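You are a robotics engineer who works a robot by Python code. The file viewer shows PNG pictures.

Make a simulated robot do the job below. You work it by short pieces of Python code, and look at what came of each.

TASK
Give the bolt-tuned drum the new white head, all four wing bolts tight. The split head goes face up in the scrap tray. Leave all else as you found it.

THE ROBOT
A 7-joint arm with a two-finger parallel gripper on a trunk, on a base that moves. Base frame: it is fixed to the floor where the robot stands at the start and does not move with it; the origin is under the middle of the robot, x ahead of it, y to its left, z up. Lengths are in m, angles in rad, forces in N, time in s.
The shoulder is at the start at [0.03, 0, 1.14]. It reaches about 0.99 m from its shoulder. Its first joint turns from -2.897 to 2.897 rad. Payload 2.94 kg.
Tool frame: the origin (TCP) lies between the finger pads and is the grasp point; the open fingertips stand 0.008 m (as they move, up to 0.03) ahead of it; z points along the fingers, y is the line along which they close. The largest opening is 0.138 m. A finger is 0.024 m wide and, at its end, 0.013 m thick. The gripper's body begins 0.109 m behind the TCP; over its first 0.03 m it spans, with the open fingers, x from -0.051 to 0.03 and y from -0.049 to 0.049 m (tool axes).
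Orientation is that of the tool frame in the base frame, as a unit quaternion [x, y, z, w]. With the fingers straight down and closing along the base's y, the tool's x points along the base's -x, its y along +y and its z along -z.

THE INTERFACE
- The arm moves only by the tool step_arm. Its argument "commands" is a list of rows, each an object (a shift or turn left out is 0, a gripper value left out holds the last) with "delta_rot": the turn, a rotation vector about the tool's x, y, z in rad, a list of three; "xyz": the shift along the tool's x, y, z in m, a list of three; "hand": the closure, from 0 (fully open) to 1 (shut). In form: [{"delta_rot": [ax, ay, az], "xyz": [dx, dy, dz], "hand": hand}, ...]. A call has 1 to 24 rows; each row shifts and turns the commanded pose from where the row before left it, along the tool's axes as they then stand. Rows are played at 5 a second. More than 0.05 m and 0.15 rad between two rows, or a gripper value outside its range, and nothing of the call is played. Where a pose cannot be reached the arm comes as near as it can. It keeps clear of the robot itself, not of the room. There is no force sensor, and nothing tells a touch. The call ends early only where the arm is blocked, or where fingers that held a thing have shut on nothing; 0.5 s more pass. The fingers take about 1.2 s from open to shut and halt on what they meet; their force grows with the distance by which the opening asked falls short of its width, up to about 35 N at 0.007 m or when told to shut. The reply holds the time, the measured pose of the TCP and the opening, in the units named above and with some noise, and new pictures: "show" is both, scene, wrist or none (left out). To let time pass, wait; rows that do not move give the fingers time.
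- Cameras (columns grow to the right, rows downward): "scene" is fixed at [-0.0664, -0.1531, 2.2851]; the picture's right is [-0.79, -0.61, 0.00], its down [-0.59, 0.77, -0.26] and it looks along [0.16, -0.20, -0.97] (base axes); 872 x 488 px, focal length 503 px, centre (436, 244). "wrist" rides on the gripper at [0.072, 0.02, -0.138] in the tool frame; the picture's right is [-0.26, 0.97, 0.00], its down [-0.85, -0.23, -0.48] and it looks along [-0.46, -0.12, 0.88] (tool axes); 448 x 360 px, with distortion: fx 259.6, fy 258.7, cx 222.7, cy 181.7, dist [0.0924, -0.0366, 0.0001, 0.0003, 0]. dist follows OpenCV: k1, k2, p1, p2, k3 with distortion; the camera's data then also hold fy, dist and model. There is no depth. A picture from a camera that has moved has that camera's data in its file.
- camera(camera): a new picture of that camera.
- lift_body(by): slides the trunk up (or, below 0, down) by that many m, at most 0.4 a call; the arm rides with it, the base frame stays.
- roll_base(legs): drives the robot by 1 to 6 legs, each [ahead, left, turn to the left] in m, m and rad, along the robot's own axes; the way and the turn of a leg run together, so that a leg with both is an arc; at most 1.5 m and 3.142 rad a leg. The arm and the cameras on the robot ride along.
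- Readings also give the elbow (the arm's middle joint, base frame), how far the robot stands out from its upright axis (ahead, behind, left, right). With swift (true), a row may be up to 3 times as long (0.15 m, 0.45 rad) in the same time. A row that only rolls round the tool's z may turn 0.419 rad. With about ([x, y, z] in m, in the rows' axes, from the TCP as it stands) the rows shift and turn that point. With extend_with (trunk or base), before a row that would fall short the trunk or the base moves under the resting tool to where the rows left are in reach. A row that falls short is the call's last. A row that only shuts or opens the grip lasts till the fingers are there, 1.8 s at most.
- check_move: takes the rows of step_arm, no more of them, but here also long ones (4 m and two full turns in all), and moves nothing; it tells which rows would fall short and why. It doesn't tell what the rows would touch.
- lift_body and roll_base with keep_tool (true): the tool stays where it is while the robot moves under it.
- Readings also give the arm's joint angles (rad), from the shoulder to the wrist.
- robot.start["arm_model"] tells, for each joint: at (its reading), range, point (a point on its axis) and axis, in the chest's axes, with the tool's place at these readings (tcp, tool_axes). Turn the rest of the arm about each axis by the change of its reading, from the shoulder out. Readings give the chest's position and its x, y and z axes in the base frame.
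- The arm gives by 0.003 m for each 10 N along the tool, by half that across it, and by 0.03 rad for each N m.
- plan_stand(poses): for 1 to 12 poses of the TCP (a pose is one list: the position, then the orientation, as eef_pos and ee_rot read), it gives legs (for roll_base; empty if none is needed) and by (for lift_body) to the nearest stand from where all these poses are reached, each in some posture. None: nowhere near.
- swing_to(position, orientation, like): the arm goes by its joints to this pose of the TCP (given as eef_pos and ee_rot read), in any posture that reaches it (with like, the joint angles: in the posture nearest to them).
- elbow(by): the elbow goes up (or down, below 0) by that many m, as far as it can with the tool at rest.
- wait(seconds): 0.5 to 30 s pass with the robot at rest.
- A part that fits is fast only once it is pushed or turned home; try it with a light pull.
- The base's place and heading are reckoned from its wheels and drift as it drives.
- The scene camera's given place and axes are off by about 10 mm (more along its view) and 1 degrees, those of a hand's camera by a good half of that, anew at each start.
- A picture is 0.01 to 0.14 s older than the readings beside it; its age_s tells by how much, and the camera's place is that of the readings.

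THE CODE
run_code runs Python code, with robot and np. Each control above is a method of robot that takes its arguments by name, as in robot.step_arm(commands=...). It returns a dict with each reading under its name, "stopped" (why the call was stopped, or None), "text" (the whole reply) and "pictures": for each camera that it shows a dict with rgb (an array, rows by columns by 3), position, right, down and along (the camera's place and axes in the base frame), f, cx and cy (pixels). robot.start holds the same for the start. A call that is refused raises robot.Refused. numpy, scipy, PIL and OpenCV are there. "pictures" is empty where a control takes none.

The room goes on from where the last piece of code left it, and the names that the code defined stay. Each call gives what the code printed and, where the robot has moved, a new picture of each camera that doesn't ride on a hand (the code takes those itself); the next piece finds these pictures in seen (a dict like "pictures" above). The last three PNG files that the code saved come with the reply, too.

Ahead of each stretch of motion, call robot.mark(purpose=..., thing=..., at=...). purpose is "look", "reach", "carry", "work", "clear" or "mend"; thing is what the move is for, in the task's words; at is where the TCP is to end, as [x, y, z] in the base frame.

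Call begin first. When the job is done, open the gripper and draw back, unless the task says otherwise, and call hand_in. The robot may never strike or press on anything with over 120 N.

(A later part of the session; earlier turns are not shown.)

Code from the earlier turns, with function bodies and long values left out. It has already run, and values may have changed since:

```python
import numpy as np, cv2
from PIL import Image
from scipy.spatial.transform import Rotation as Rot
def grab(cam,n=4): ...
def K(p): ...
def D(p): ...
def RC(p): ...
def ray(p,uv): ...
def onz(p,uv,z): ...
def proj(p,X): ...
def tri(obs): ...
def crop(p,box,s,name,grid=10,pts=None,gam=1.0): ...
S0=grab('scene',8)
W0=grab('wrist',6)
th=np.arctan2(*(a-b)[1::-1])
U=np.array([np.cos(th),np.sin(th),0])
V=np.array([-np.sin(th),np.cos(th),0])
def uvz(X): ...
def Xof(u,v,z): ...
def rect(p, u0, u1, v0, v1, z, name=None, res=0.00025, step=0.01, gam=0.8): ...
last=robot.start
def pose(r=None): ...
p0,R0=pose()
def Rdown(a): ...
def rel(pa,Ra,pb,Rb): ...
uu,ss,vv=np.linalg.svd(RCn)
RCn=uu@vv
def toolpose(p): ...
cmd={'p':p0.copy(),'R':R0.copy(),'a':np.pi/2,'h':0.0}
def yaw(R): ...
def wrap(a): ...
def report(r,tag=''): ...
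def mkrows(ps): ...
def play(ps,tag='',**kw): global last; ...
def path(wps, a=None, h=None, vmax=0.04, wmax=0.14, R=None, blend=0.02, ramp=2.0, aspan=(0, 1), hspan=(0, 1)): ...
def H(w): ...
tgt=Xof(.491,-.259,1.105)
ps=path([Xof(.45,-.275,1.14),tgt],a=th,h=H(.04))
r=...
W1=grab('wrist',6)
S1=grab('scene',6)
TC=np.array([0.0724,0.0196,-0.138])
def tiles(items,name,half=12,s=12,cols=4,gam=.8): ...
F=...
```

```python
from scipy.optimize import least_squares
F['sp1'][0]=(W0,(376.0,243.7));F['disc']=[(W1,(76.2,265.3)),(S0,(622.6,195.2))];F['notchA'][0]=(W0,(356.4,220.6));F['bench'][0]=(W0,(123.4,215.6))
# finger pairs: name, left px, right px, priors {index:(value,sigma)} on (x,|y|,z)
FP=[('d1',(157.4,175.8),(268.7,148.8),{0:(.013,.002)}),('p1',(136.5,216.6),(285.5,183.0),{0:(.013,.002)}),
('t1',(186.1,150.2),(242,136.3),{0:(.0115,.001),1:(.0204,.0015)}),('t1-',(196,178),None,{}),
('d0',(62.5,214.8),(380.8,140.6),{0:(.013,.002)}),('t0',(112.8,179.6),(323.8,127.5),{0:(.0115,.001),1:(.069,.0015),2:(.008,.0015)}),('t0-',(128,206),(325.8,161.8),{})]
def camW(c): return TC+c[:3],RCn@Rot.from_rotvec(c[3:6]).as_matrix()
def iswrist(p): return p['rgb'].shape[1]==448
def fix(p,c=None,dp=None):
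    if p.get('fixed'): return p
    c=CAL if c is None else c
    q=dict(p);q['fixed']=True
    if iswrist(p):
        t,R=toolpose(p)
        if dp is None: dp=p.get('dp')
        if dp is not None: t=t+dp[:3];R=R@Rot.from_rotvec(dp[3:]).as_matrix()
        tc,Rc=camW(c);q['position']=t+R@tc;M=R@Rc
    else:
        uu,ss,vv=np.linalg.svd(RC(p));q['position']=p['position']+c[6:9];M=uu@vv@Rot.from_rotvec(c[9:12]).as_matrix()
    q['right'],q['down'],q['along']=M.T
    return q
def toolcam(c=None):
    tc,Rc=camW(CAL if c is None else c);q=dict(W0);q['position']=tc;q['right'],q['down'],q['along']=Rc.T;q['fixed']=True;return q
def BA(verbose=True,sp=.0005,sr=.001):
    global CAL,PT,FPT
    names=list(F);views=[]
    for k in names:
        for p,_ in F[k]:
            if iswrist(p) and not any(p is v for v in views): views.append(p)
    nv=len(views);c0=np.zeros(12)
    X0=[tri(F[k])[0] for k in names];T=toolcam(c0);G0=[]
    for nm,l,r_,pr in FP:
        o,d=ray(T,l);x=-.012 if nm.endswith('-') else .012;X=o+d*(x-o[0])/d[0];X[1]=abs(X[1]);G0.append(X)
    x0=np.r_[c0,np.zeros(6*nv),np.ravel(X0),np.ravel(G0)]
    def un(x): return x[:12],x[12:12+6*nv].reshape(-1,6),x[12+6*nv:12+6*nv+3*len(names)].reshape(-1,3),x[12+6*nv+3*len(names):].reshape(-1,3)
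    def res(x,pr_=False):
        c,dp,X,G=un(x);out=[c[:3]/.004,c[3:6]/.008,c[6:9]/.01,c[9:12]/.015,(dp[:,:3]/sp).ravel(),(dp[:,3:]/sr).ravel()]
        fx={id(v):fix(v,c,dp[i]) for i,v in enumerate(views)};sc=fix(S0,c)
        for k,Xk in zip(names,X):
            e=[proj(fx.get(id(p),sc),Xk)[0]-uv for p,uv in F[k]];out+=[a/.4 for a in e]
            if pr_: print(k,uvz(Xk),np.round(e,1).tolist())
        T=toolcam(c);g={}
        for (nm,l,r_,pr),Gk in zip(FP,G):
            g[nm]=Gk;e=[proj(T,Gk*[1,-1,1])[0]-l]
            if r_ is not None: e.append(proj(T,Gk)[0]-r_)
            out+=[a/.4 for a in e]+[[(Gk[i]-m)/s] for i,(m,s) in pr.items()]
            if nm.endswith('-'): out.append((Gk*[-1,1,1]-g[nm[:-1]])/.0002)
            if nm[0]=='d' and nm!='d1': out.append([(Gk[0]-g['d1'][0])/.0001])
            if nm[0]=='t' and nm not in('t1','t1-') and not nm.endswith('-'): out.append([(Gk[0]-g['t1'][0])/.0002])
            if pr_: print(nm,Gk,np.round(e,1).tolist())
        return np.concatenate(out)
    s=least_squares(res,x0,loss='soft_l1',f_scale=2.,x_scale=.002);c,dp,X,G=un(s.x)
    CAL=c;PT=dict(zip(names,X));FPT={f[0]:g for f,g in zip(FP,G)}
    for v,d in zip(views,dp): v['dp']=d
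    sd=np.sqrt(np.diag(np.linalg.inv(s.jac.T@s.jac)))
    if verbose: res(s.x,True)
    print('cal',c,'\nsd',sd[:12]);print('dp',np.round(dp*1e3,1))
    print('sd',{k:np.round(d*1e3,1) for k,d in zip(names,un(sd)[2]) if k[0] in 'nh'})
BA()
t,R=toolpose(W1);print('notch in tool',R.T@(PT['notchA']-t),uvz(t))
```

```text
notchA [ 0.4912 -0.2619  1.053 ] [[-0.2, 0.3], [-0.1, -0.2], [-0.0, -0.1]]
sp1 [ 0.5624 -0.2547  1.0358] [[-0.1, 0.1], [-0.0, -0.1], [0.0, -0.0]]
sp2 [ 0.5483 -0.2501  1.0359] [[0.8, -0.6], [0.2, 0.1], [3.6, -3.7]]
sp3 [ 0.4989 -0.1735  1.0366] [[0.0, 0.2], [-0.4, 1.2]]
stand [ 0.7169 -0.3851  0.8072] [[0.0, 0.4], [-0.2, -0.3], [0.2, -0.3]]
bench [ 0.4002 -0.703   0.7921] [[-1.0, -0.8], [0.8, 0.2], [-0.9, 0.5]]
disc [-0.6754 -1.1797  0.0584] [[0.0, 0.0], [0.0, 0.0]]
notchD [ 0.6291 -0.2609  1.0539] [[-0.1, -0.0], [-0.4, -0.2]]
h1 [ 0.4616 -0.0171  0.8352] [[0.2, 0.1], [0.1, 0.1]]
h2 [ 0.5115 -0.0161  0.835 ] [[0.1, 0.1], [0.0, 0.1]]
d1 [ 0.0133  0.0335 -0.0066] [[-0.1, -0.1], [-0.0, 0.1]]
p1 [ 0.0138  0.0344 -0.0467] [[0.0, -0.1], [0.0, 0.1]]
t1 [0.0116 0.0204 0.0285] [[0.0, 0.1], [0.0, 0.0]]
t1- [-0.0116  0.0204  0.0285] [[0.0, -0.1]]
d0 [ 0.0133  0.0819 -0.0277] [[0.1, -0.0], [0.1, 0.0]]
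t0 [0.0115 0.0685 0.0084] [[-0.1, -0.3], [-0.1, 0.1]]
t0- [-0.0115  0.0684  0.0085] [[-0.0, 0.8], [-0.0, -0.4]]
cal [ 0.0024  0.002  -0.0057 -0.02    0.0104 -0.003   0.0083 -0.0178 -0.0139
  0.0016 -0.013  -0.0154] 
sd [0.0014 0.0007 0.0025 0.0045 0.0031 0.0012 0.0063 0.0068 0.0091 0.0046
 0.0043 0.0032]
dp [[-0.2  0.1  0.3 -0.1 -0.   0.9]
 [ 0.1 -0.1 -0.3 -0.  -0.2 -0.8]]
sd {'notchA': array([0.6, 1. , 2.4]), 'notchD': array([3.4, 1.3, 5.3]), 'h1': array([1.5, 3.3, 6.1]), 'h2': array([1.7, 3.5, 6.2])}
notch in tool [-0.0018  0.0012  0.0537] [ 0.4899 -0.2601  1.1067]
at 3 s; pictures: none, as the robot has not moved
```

```python
F['sp2'][2]=(S0,(204.0,252.3))
BA()
def rectp(p,O,ex,ey,xr,yr,res=.0001,step=.005,gam=.8,name=None):
    # view of the plane O + x ex + y ey; picture right = ex, up = ey
    p=fix(p);xs=np.arange(xr[0],xr[1],res);ys=np.arange(yr[1],yr[0],-res);XX,YY=np.meshgrid(xs,ys)
    X=O+XX[...,None]*np.array(ex)+YY[...,None]*np.array(ey)
    c=(X.reshape(-1,3)-p['position'])@RC(p)
    x=c[:,0]/c[:,2];y=c[:,1]/c[:,2];d=D(p);r2=x*x+y*y;k=1+d[0]*r2+d[1]*r2*r2
    xd=x*k+2*d[2]*x*y+d[3]*(r2+2*x*x);yd=y*k+d[2]*(r2+2*y*y)+2*d[3]*x*y
    Kk=K(p);mx=(Kk[0,0]*xd+Kk[0,2]);my=(Kk[1,1]*yd+Kk[1,2]);mx[(c[:,2]<=0)|(r2>2)]=-9
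    a=cv2.remap(p['rgb'],mx.reshape(XX.shape).astype(np.float32),my.reshape(XX.shape).astype(np.float32),cv2.INTER_CUBIC)
    a=(255*(a/255.)**gam).astype(np.uint8)
    if step:
        gx=np.arange(np.ceil(xr[0]/step)*step,xr[1],step);gy=np.arange(np.ceil(yr[0]/step)*step,yr[1],step)
        for y in gy:
            Y=int(round((yr[1]-y)/res));cv2.putText(a,'%g'%round(y*1e3,1),(0,Y+4),0,.36,(255,255,0),1)
            for x in gx: cv2.circle(a,(int(round((x-xr[0])/res)),Y),2 if abs(x)+abs(y)<1e-6 else 1,(255,0,0) if abs(x)<1e-6 or abs(y)<1e-6 else (0,255,255),-1)
        for x in gx: cv2.putText(a,'%g'%round(x*1e3,1),(int(round((x-xr[0])/res))-8,12),0,.36,(255,255,0),1)
    if name: Image.fromarray(a).save(name)
    return a
Z=np.array([0,0,1.])
def save(L,name,cols=None):
    cols=cols or len(L);h=max(a.shape[0] for a in L);w=max(a.shape[1] for a in L)
    L=[np.pad(a,((0,h-a.shape[0]+3),(0,w-a.shape[1]+3),(0,0))) for a in L]
    while len(L)%cols:L.append(np.zeros_like(L[0]))
    Image.fromarray(np.vstack([np.hstack(L[i:i+cols]) for i in range(0,len(L),cols)])).save(name)
save([rectp(W1,PT['notchD'],-V,Z,(-.03,.03),(-.09,.02)),rectp(W0,PT['notchA'],-V,Z,(-.03,.03),(-.09,.02))],'a.png')
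rect(fix(W1),.45,.67,-.30,-.15,PT['sp1'][2],'b.png',res=.0002);
```

```text
notchA [ 0.4912 -0.2619  1.0529] [[-0.1, 0.3], [-0.2, -0.3], [0.1, -0.4]]
sp1 [ 0.5624 -0.2547  1.0357] [[-0.0, 0.1], [-0.1, -0.1], [0.1, -0.3]]
sp2 [ 0.5484 -0.2503  1.0355] [[0.5, -0.6], [0.3, 0.3], [0.8, -0.1]]
sp3 [ 0.4989 -0.1735  1.0369] [[0.0, 0.2], [-0.3, 0.9]]
stand [ 0.717  -0.3851  0.8068] [[0.0, 0.4], [-0.2, -0.3], [0.2, -0.3]]
bench [ 0.4002 -0.7028  0.7918] [[-0.9, -0.8], [0.7, 0.2], [-1.0, 0.5]]
disc [-0.677  -1.1808  0.0562] [[0.0, 0.0], [0.0, 0.0]]
notchD [ 0.6275 -0.2599  1.0565] [[-0.1, -0.0], [-0.4, -0.2]]
h1 [ 0.4621 -0.0164  0.8339] [[0.2, 0.1], [0.1, 0.1]]
h2 [ 0.512  -0.0154  0.8338] [[0.1, 0.1], [0.0, 0.1]]
d1 [ 0.0133  0.0335 -0.0066] [[-0.1, -0.1], [-0.0, 0.1]]
p1 [ 0.0138  0.0343 -0.0467] [[0.0, -0.1], [0.0, 0.1]]
t1 [0.0116 0.0204 0.0285] [[0.0, 0.1], [0.1, 0.0]]
t1- [-0.0116  0.0204  0.0285] [[0.0, -0.1]]
d0 [ 0.0133  0.0818 -0.0277] [[0.1, -0.0], [0.1, 0.0]]
t0 [0.0115 0.0684 0.0084] [[-0.1, -0.3], [-0.1, 0.1]]
t0- [-0.0115  0.0684  0.0085] [[-0.0, 0.8], [-0.0, -0.4]]
cal [ 0.0023  0.002  -0.0057 -0.0196  0.0103 -0.003   0.0072 -0.0154 -0.0138
  0.0026 -0.0126 -0.0148] 
sd [0.0014 0.0007 0.0025 0.0045 0.0031 0.0012 0.0063 0.0066 0.0091 0.0045
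 0.0042 0.0032]
dp [[-0.1  0.1  0.3 -0.2 -0.   0.8]
 [ 0.1 -0.1 -0.3 -0.  -0.2 -0.8]]
sd {'notchA': array([0.6, 1. , 2.4]), 'notchD': array([3.3, 1.3, 5.2]), 'h1': array([1.5, 3.3, 6.1]), 'h2': array([1.7, 3.4, 6.2])}
at 3 s; pictures: a.png, b.png
```

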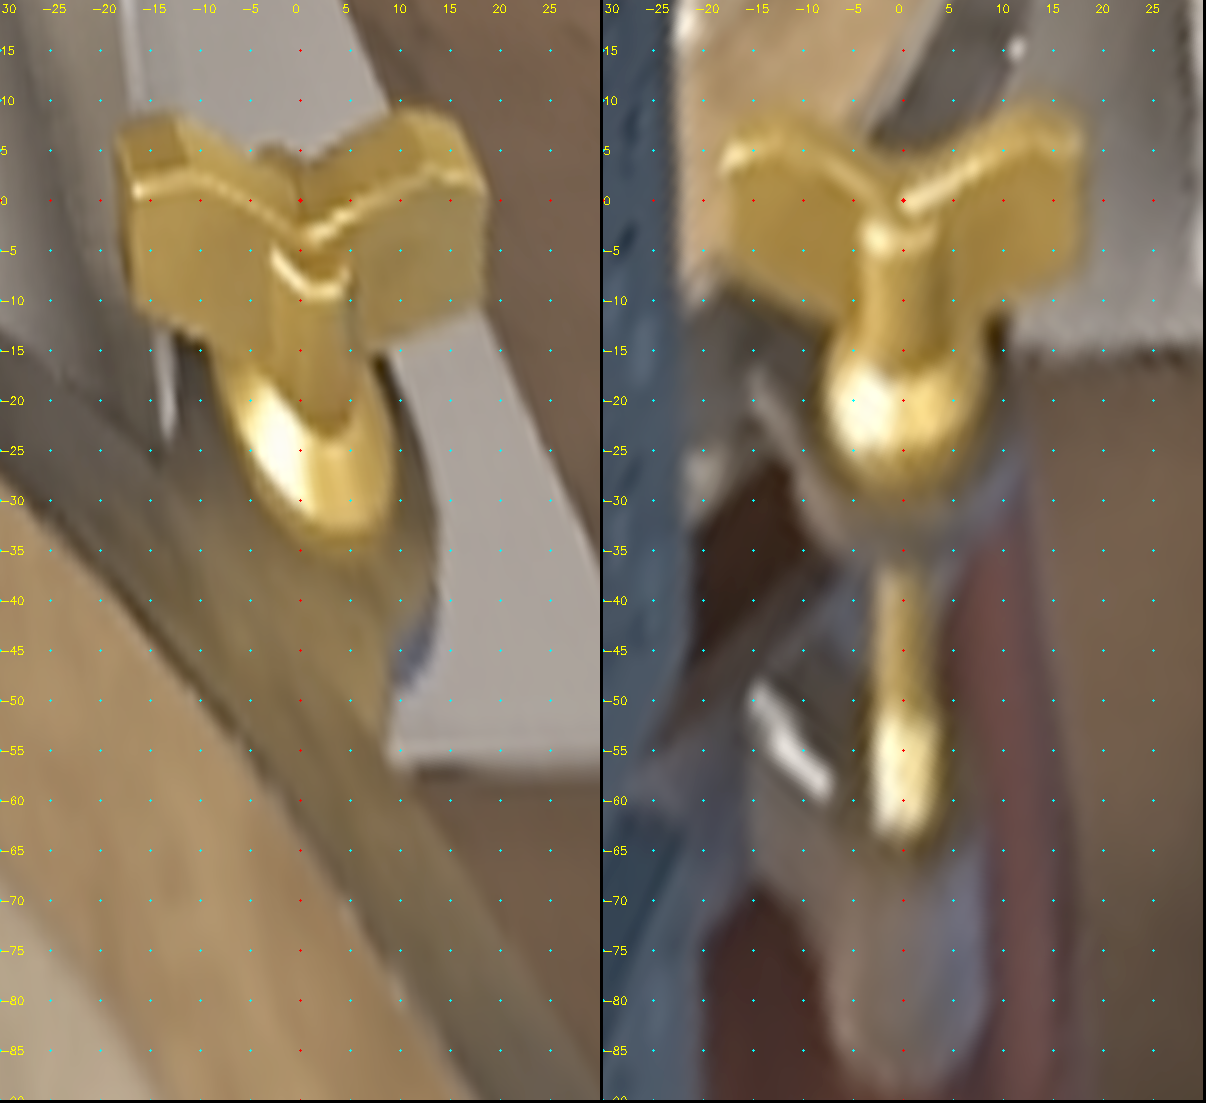

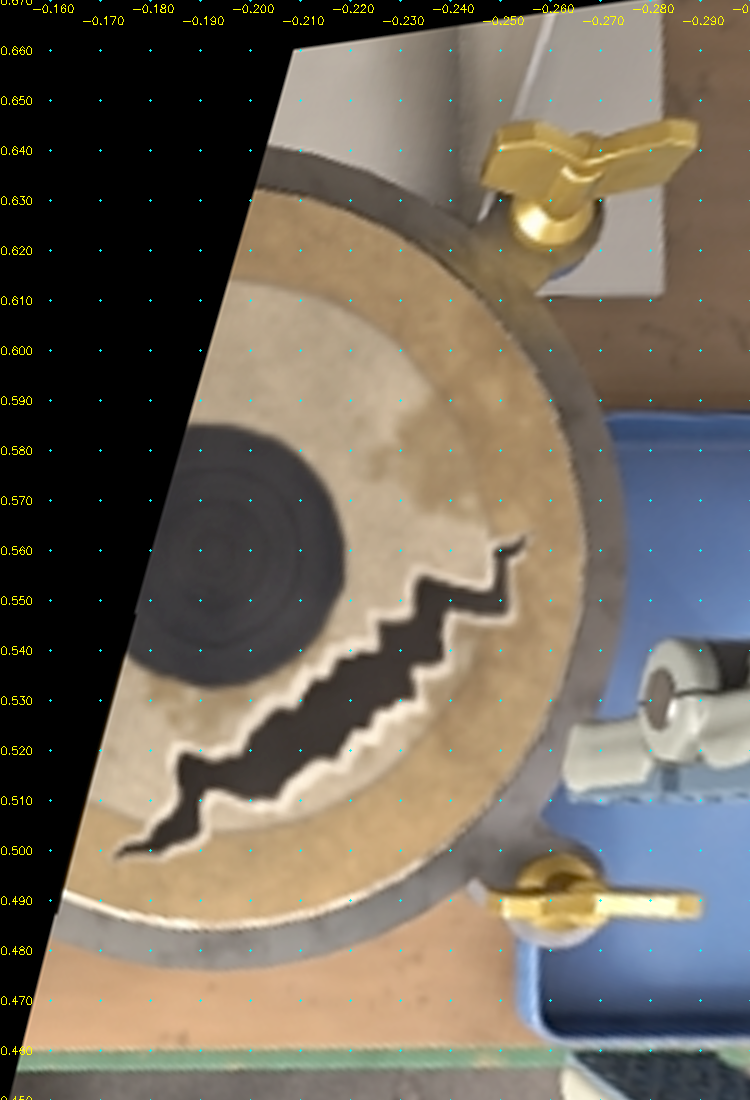

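```python
cmd['p']=cmd['p']+np.array([.0005,-.0012,.0001])
def look(n=4):
    w=grab('wrist',n);t,R=toolpose(w);w['a']=cmd['a'];w['grip']=last['grip_width']
    print('  tool',uvz(t),'err',np.round(uvz(t-cmd['p'])*1e3,1),'rot',Rot.from_matrix(cmd['R'].T@R).as_rotvec())
    return w
tgt=PT['notchA']+Z*.0185+U*.0005
play(path([tgt],h=H(.02),vmax=.015))
W2=look(6)
crop(W2,(0,0,448,360),3,'a.png',grid=20,pts=proj(fix(W2),list(PT.values())))
tiles([(k,W2,proj(fix(W2),PT[k])[0]) for k in PT],'b.png',half=10,s=11,cols=5)
```

```text
t=4.3 uvz [ 0.4912 -0.2611  1.0713] err(mm) [-0.5  0.8 -0.1] a=0.0 roterr [-0.0033  0.0023  0.0028] grip 0.0194 q [-0.169, 0.487, -0.419, 1.515, 0.208, 1.183, 0.923] 
  tool [ 0.4899 -0.2611  1.0706] err [-1.8  0.7 -0.8] rot [-0.0022 -0.0006  0.0031]
at 4 s; pictures: scene, a.png, b.png
```

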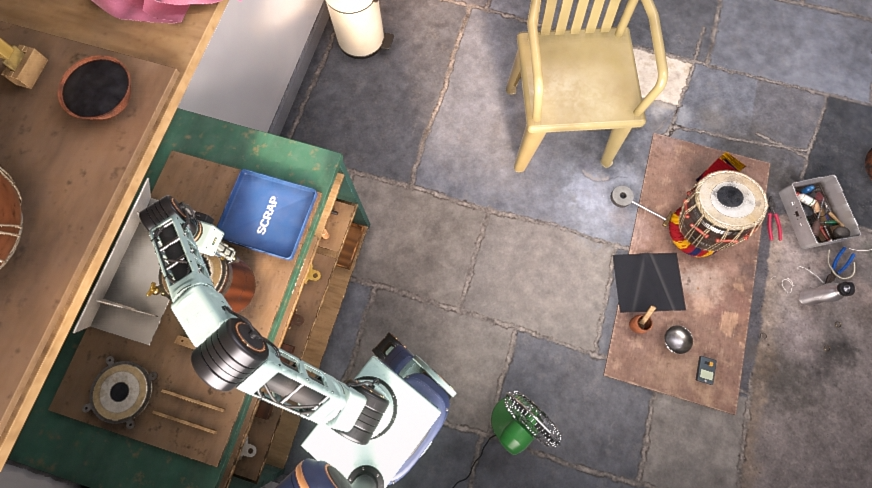

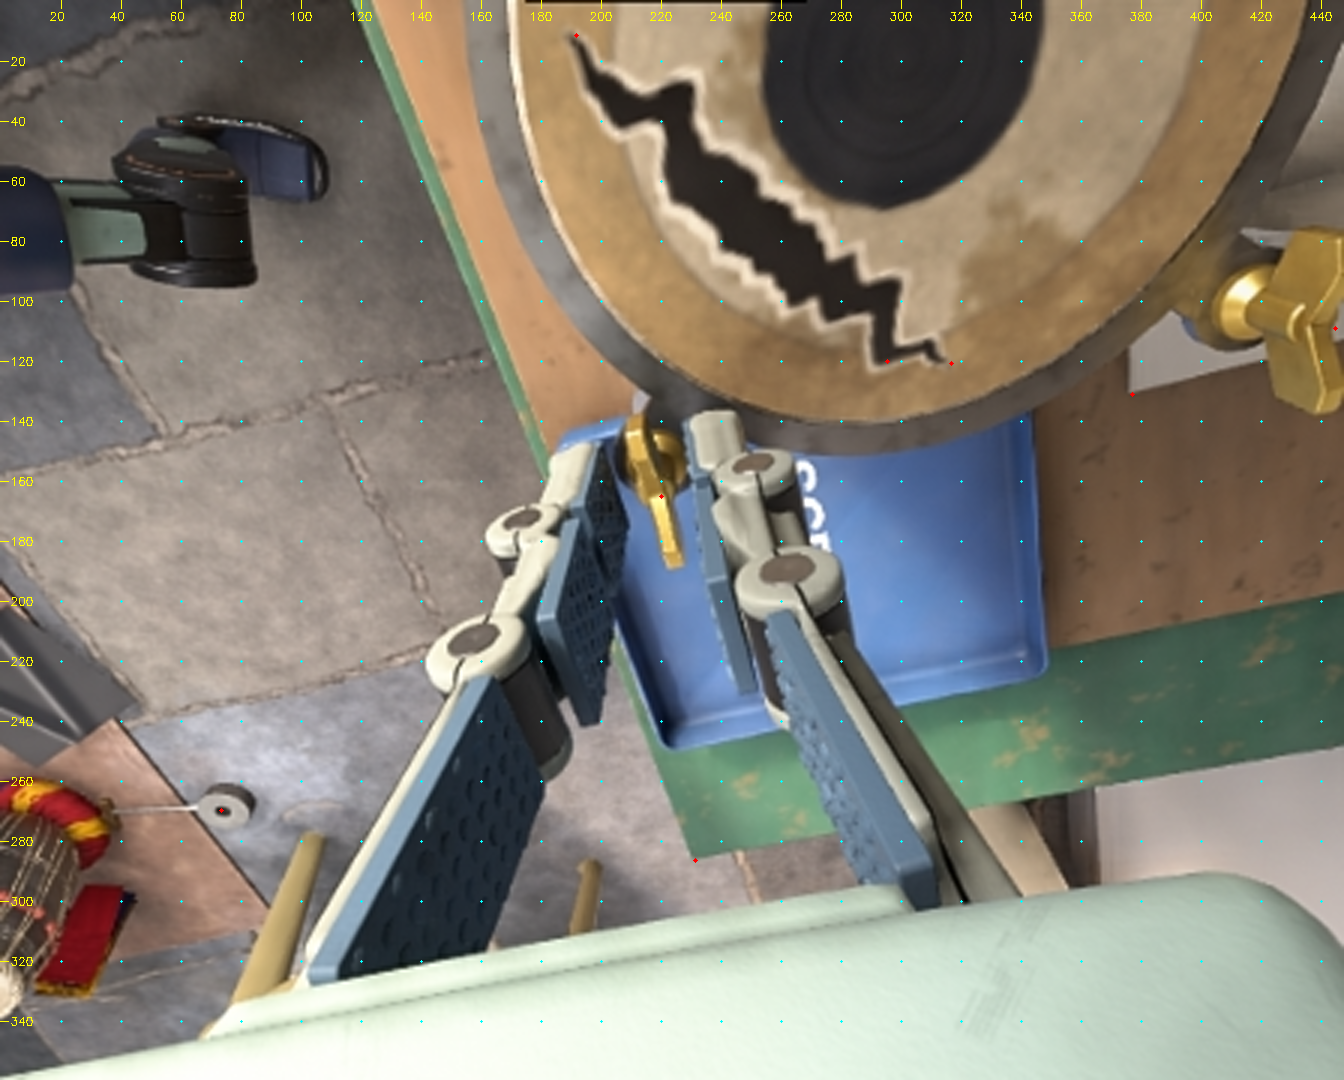

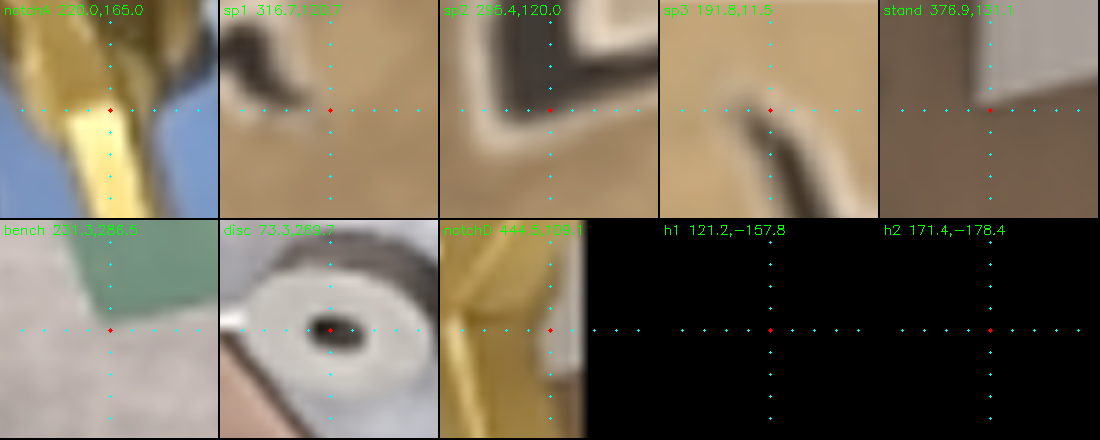

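```python
def rawpose(p):
    uu,ss,vv=np.linalg.svd(RC(p));R=(uu@vv)@RCn.T
    return np.array(p['position'])-R@TC,R
def toolpose(p):
    t,R=rawpose(p)
    return p.get('t',t),R
OFF=Xof(-.001,.0008,0)
ERR=[]
def look(n=4):
    w=grab('wrist',n);t,R=rawpose(w);w['a']=cmd['a'];w['grip']=last['grip_width'];w['cmd']=cmd['p'].copy()
    e=(t+np.array(last['eef_pos']))/2-cmd['p'];ERR.append(uvz(e))
    w['t']=cmd['p']+.5*OFF+.5*e
    print('  tool',uvz(w['t']),'err',np.round(uvz(e)*1e3,1),'rot',Rot.from_matrix(cmd['R'].T@R).as_rotvec())
    return w
W2=look(6)
W1['t']=Xof(.4910,-.2603,1.1051)+.5*OFF+.5*Xof(-.00155,.00125,.0005)
for k,uv in {'notchA':(218.2,165.3),'sp1':(314.8,120.0),'sp2':(292.8,119.8),'sp3':(189.7,11.1),'stand':(375.6,130.6),'bench':(230.4,285.8),'disc':(74,270.0),'notchD':(439.7,108)}.items(): F[k].append((W2,uv))
FP.append(('d2',(173.7,172.3),(250.7,153.9),{}))
BA(sp=.0006)
t,R=toolpose(W2);print('notch in tool',R.T@(PT['notchA']-t-W2['dp'][:3]))
```

```text
tool [ 0.4906 -0.2611  1.0712] err [-1.2  0.8 -0.5] rot [-0.0022 -0.0006  0.0031]
notchA [ 0.4909 -0.2613  1.0531] [[-0.1, 0.4], [-0.2, 0.2], [0.0, -0.4], [-0.0, -0.5]]
sp1 [ 0.5621 -0.2538  1.0355] [[0.0, 0.1], [0.2, -0.2], [0.0, -0.3], [-0.2, 0.1]]
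sp2 [ 0.5478 -0.2495  1.0357] [[0.6, -0.7], [0.2, 0.5], [0.7, -0.0], [0.1, -0.1]]
sp3 [ 0.4986 -0.1728  1.0365] [[0.0, -0.1], [-0.4, 1.0], [-0.0, 0.2]]
stand [ 0.7174 -0.3839  0.8055] [[-0.0, 0.4], [-0.2, -0.4], [0.1, -0.3], [0.0, 0.0]]
bench [ 0.4003 -0.7022  0.7895] [[-0.8, -1.0], [0.5, 0.2], [-0.7, 0.6], [0.3, 0.1]]
disc [-0.677  -1.1852  0.0481] [[0.3, 0.2], [-0.0, -0.1], [-0.3, -0.2]]
notchD [ 0.6287 -0.2601  1.0529] [[-0.2, -0.1], [-0.2, -0.4], [0.1, 0.1]]
h1 [ 0.4605 -0.0163  0.8363] [[0.2, 0.1], [0.1, 0.1]]
h2 [ 0.5103 -0.0153  0.8361] [[0.1, 0.1], [0.0, 0.1]]
d1 [ 0.0134  0.0334 -0.0069] [[-0.0, -0.1], [-0.0, 0.1]]
p1 [ 0.014   0.0341 -0.0473] [[0.0, -0.1], [0.0, 0.1]]
t1 [0.0116 0.0204 0.0286] [[0.1, 0.1], [0.1, 0.0]]
t1- [-0.0116  0.0204  0.0285] [[0.0, -0.1]]
d0 [ 0.0134  0.0816 -0.028 ] [[-0.0, -0.0], [-0.0, 0.0]]
t0 [0.0115 0.0684 0.0084] [[-0.1, -0.3], [-0.2, 0.1]]
t0- [-0.0115  0.0683  0.0084] [[-0.1, 0.8], [-0.0, -0.4]]
d2 [ 0.0134  0.0231 -0.0077] [[0.1, 0.1], [0.1, -0.1]]
cal [ 0.0021  0.0017 -0.0058 -0.0177  0.0119 -0.0032  0.0083 -0.016  -0.0154
  0.0022 -0.0127 -0.0164] 
sd [0.0014 0.0006 0.0025 0.0041 0.003  0.0012 0.0062 0.0064 0.0089 0.0043
 0.0041 0.0031]
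dp [[-0.3  0.3  0.3 -0.2  0.1  0.8]
 [ 0.2 -0.5 -0.  -0.  -0.3 -1.3]
 [ 0.1  0.2 -0.3 -0.  -0.   0.3]]
sd {'notchA': array([0.5, 1. , 2.4]), 'notchD': array([2.5, 1.2, 3.9]), 'h1': array([1.4, 3.2, 6. ]), 'h2': array([1.7, 3.3, 6.1])}
notch in tool [-0.0003  0.0001  0.0178]
at 4 s; pictures: none, as the robot has not moved
```

```python
def hand(h,n=1): return [(cmd['p'].copy(),cmd['R'].copy(),cmd['a'],h)]*n
class Seq:
    # builds one run of rows from several pieces
    def __enter__(s): s.saved={k:(v.copy() if hasattr(v,'copy') else v) for k,v in cmd.items()};s.ps=[];return s
    def add(s,ps):
        s.ps+=ps;cmd['p'],cmd['R'],cmd['a']=ps[-1][0].copy(),ps[-1][1].copy(),ps[-1][2]
        for x in ps:
            if x[3] is not None: cmd['h']=x[3]
    def __exit__(s,*a): cmd.update(s.saved)
def roll(d,w=.38,first=None):
    n0=abs(d)/w
    for n in range(1,100):
        ws=np.array([min(1,(i+1)/(first or 2),(n-i)/2) for i in range(n)])
        if ws.sum()>=n0: break
    return [(cmd['p'].copy(),Rot.from_rotvec(Z*d*f).as_matrix()@cmd['R'],cmd['a']+d*f,None) for f in np.cumsum(ws)/ws.sum()]
play(hand(1.0),'grip')
W3=look(6)
crop(W3,(165,100,315,220),7,'a.png')
```

```text
grip t=5.1 uvz [ 0.4915 -0.2611  1.0712] err(mm) [-0.3  0.8 -0.2] a=0.0 roterr [-0.0033  0.0023  0.0028] grip 0.0091 q [-0.169, 0.487, -0.419, 1.515, 0.208, 1.183, 0.925] 
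  tool [ 0.4907 -0.2611  1.0711] err [-1.   0.8 -0.6] rot [-0.0029 -0.0008  0.0039]
at 5 s; pictures: scene, a.png
```

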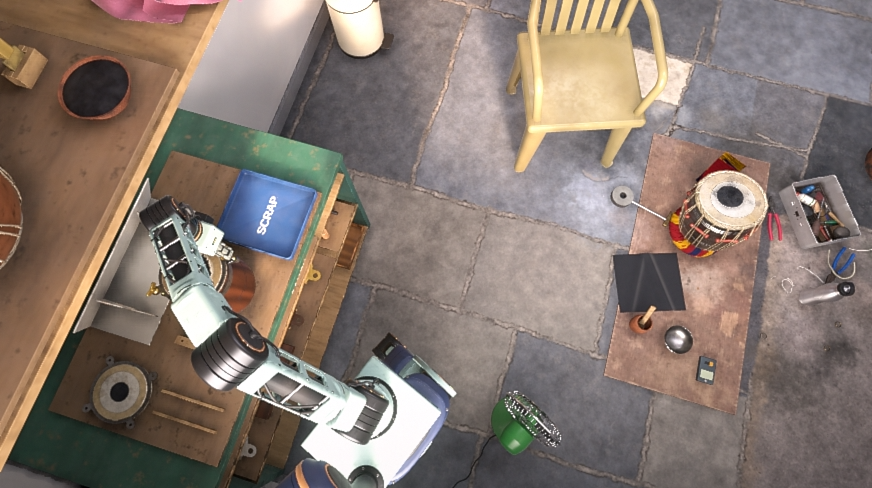

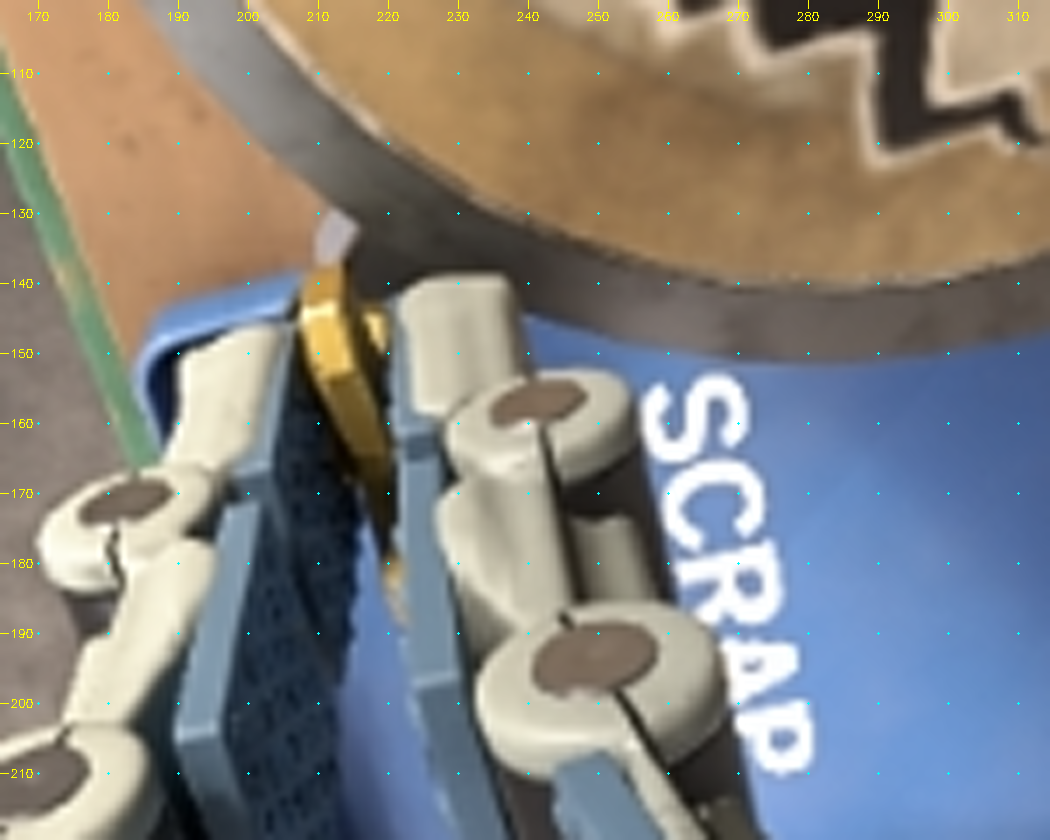

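```python
robot.mark(purpose='work',thing='unscrew near right wing bolt',at=cmd['p'].tolist())
play(roll(np.radians(210),first=4),'turn');print(last['text'])
W4=look(6)
crop(W4,(0,0,448,360),3,'a.png',grid=20,pts=proj(fix(W4),list(PT.values())))
crop(W4,(165,100,315,220),7,'b.png')
```

```text
turn t=7.9 uvz [ 0.4914 -0.2609  1.0718] err(mm) [-0.3  0.9  0.4] a=210.0 roterr [ 0.0026  0.0012 -0.0073] grip 0.0095 q [0.328, 0.469, 0.274, 1.513, -0.133, 1.176, -2.494] 
time_s: 7.9
eef_pos: [0.5522, -0.0681, 1.0718]
ee_rot: [0.944, -0.331, 0.001, -0.001]
grip_width: 0.0095
joint angles: [0.328, 0.469, 0.274, 1.513, -0.133, 1.176, -2.494]
elbow: [0.2154, -0.052, 1.444]
joints allow a turn about the tool's z of: [6.283, -1.047]
trunk travel left (down, up): [-0.36, 0.094]
robot x, y, heading: [-0.0034, -0.0025, -0.001]
stands out: [0.616, 0.283, 0.283, 0.283]
chest position: [0.0002, -0.0003, 1.1401]
chest axes: [[1.0, 0.0, 0.0], [0.0, 1.0, 0.0002], [0.0, -0.0002, 1.0]]
  tool [ 0.4913 -0.2608  1.0715] err [0.2 1.4 0.3] rot [ 0.0014 -0.0006 -0.0042]
at 8 s; pictures: scene, a.png, b.png
```

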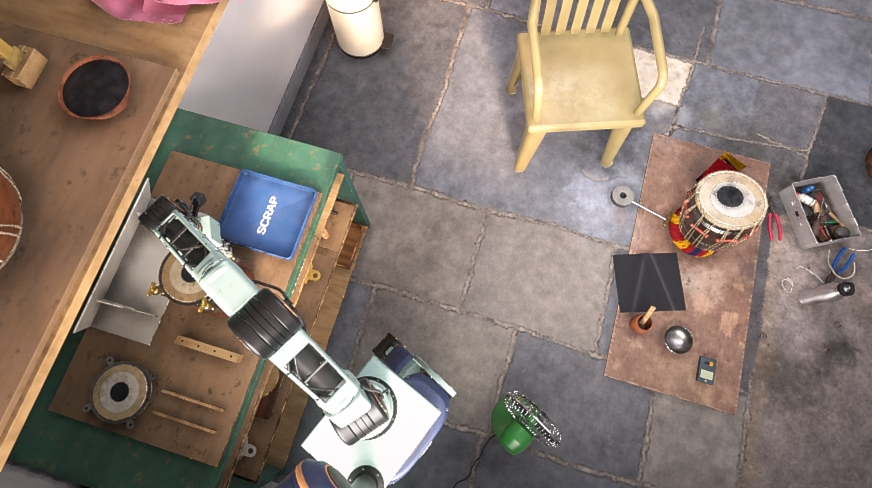

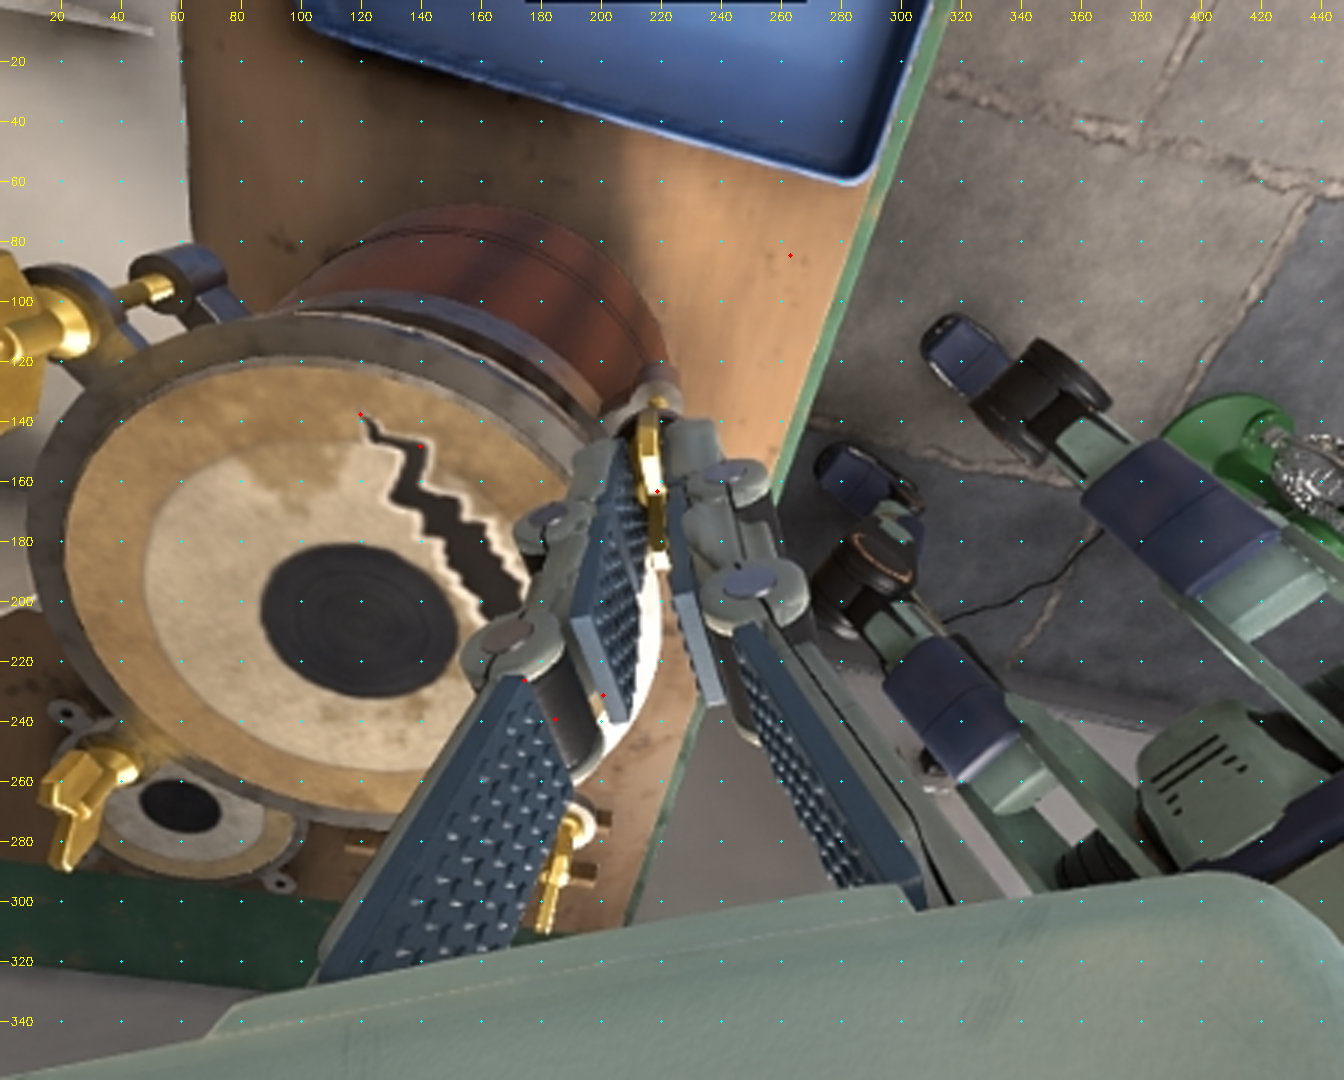

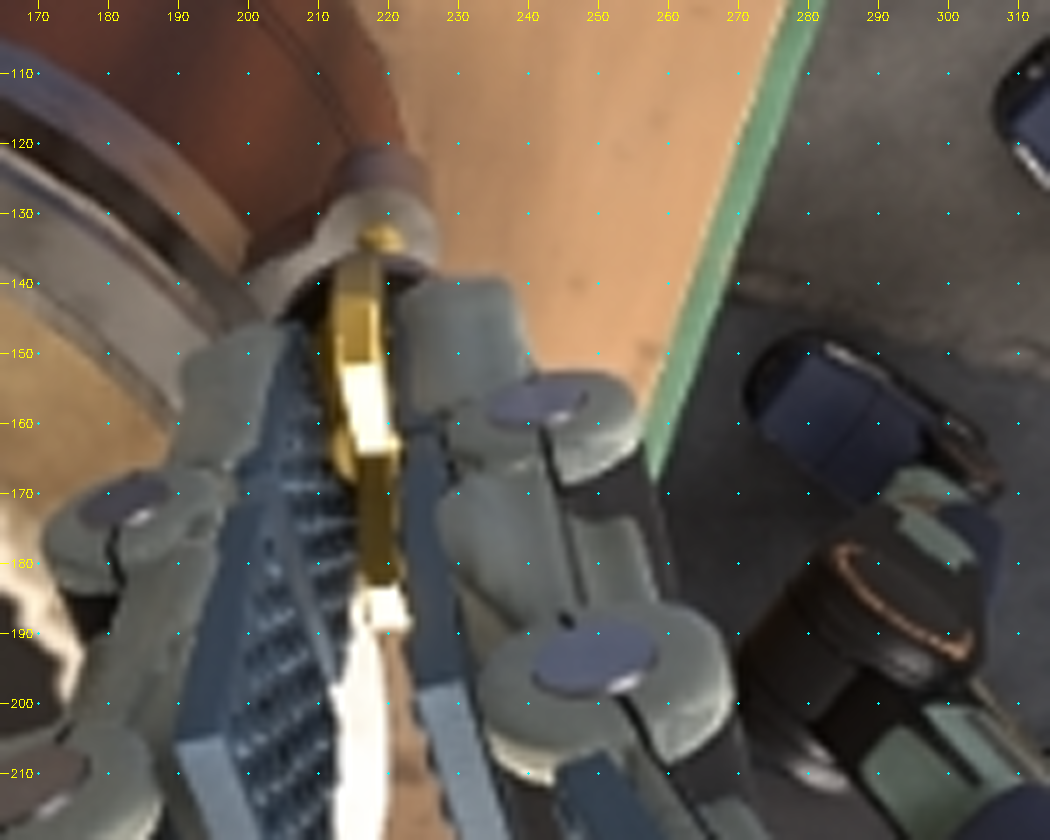

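```python
from scipy.ndimage import map_coordinates, gaussian_filter
def gmask(w):
    h=w/2;tip=.03-(.115-np.sqrt(.115**2-(h-.002)**2));T=toolcam();m=np.zeros((360,448),np.uint8)
    for s in(1,-1):
        for (z0,y0,y1,z1,y2,y3,xw) in [(tip+.001,h-.001,h+.014,tip-.028,h-.001,h+.016,.0135),(tip-.024,h-.001,h+.025,tip-.088,h-.001,h+.027,.0155),(tip-.075,h,h+.027,-.109,.022,.055,.016)]:
            P=[[x,s*y,z] for x in(xw,-xw) for y,z in[(y0,z0),(y1,z0),(y2,z1),(y3,z1)]]
            cv2.fillConvexPoly(m,cv2.convexHull(np.round(proj(T,P)).astype(np.int32)),1)
    cv2.fillPoly(m,[np.array([(0,352),(70,333),(298,290),(410,286),(448,305),(448,360),(0,360)])],1);m[:3]=1;m[:,:2]=1;m[:,-2:]=1
    return cv2.dilate(m,np.ones((5,5),np.uint8))
W0['grip']=.138;W1['grip']=.0408;W2['grip']=.0194
def circ(c,r,ang): return np.array(c)+r*(np.cos(ang)[:,None]*U+np.sin(ang)[:,None]*V)
def edges(w,c,r,sign=0,n=120,rng=3.,thr=6,pf=None,P3=None):
    # sign +1: brighter outside
    f=pf or fix(w);ang=np.linspace(0,2*np.pi,n,endpoint=False)
    g=P3 or (lambda rr,a: circ(c,rr,a))
    p=proj(f,g(r,ang));t=proj(f,g(r,ang+1e-3))-p;t/=np.linalg.norm(t,axis=1)[:,None];nn=np.c_[t[:,1],-t[:,0]]
    o=proj(f,g(r*1.01,ang))-p;nn*=np.sign((nn*o).sum(1))[:,None]
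    im=gaussian_filter(w['rgb'].astype(float),(.5,.5,0));Hh,Ww=im.shape[:2]
    m=gmask(w['grip']) if iswrist(w) else np.zeros((Hh,Ww),np.uint8)
    ss=np.arange(-rng-1,rng+1.01,.1);out=[]
    cc=(g(r,ang)-f['position'])@RC(f)
    for a,pp,nv,c3 in zip(ang,p,nn,cc):
        if c3[2]<=0 or np.hypot(*c3[:2])/c3[2]>1.2: continue
        q=pp+ss[:,None]*nv
        if q.min()<1 or q[:,0].max()>Ww-2 or q[:,1].max()>Hh-2 or m[q[:,1].astype(int),q[:,0].astype(int)].any(): continue
        v=np.stack([map_coordinates(im[...,k],[q[:,1],q[:,0]],order=1) for k in range(3)],1)
        v=255*(v/255.)**1.5
        gr=v[20:]-v[:-20];gm=np.linalg.norm(gr,axis=1)/1.73 if sign==0 else sign*gr.mean(1)
        i=gm.argmax()
        if gm[i]<thr or i<2 or i>len(gm)-3: continue
        lo=i;hi=i
        while lo>0 and gm[lo-1]>.6*gm[i]:lo-=1
        while hi<len(gm)-1 and gm[hi+1]>.6*gm[i]:hi+=1
        wt=gm[lo:hi+1]-.6*gm[i];s=(ss[10:-10][lo:hi+1]*wt).sum()/wt.sum()
        out.append(np.r_[a,pp+s*nv,nv])
    return np.array(out).reshape(-1,5)
def overlay(w,pts,name,s=3,mask=False):
    q=dict(w)
    if mask:
        q['rgb']=w['rgb'].copy();m=gmask(w['grip'])>0;q['rgb'][m]=q['rgb'][m]//2
    crop(q,(0,0,448,360),s,name,grid=20,pts=pts)
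C0=Xof(.559,-.1925,1.036)
HC={'dot':[.026,0,1],'ring':[.0555,0,0],'skin':[.074,-.001,-1],'hoop':[.0835,-.003,0]}
for w,nm in((W4,'a.png'),(W2,'b.png')):
    overlay(w,np.vstack([edges(w,C0+Z*dz,r,sg)[:,1:3] for r,dz,sg in HC.values()]),nm,mask=True)
tiles([(k,W4,proj(fix(W4),PT[k])[0]) for k in('sp1','sp2','notchA')]+[('C',W4,(22,269.5)),('B',W4,(184,298)),('lugD',W4,(53.5,95.5))],'c.png',cols=3,s=16)
```

```text
at 8 s; pictures: a.png, b.png, c.png
```

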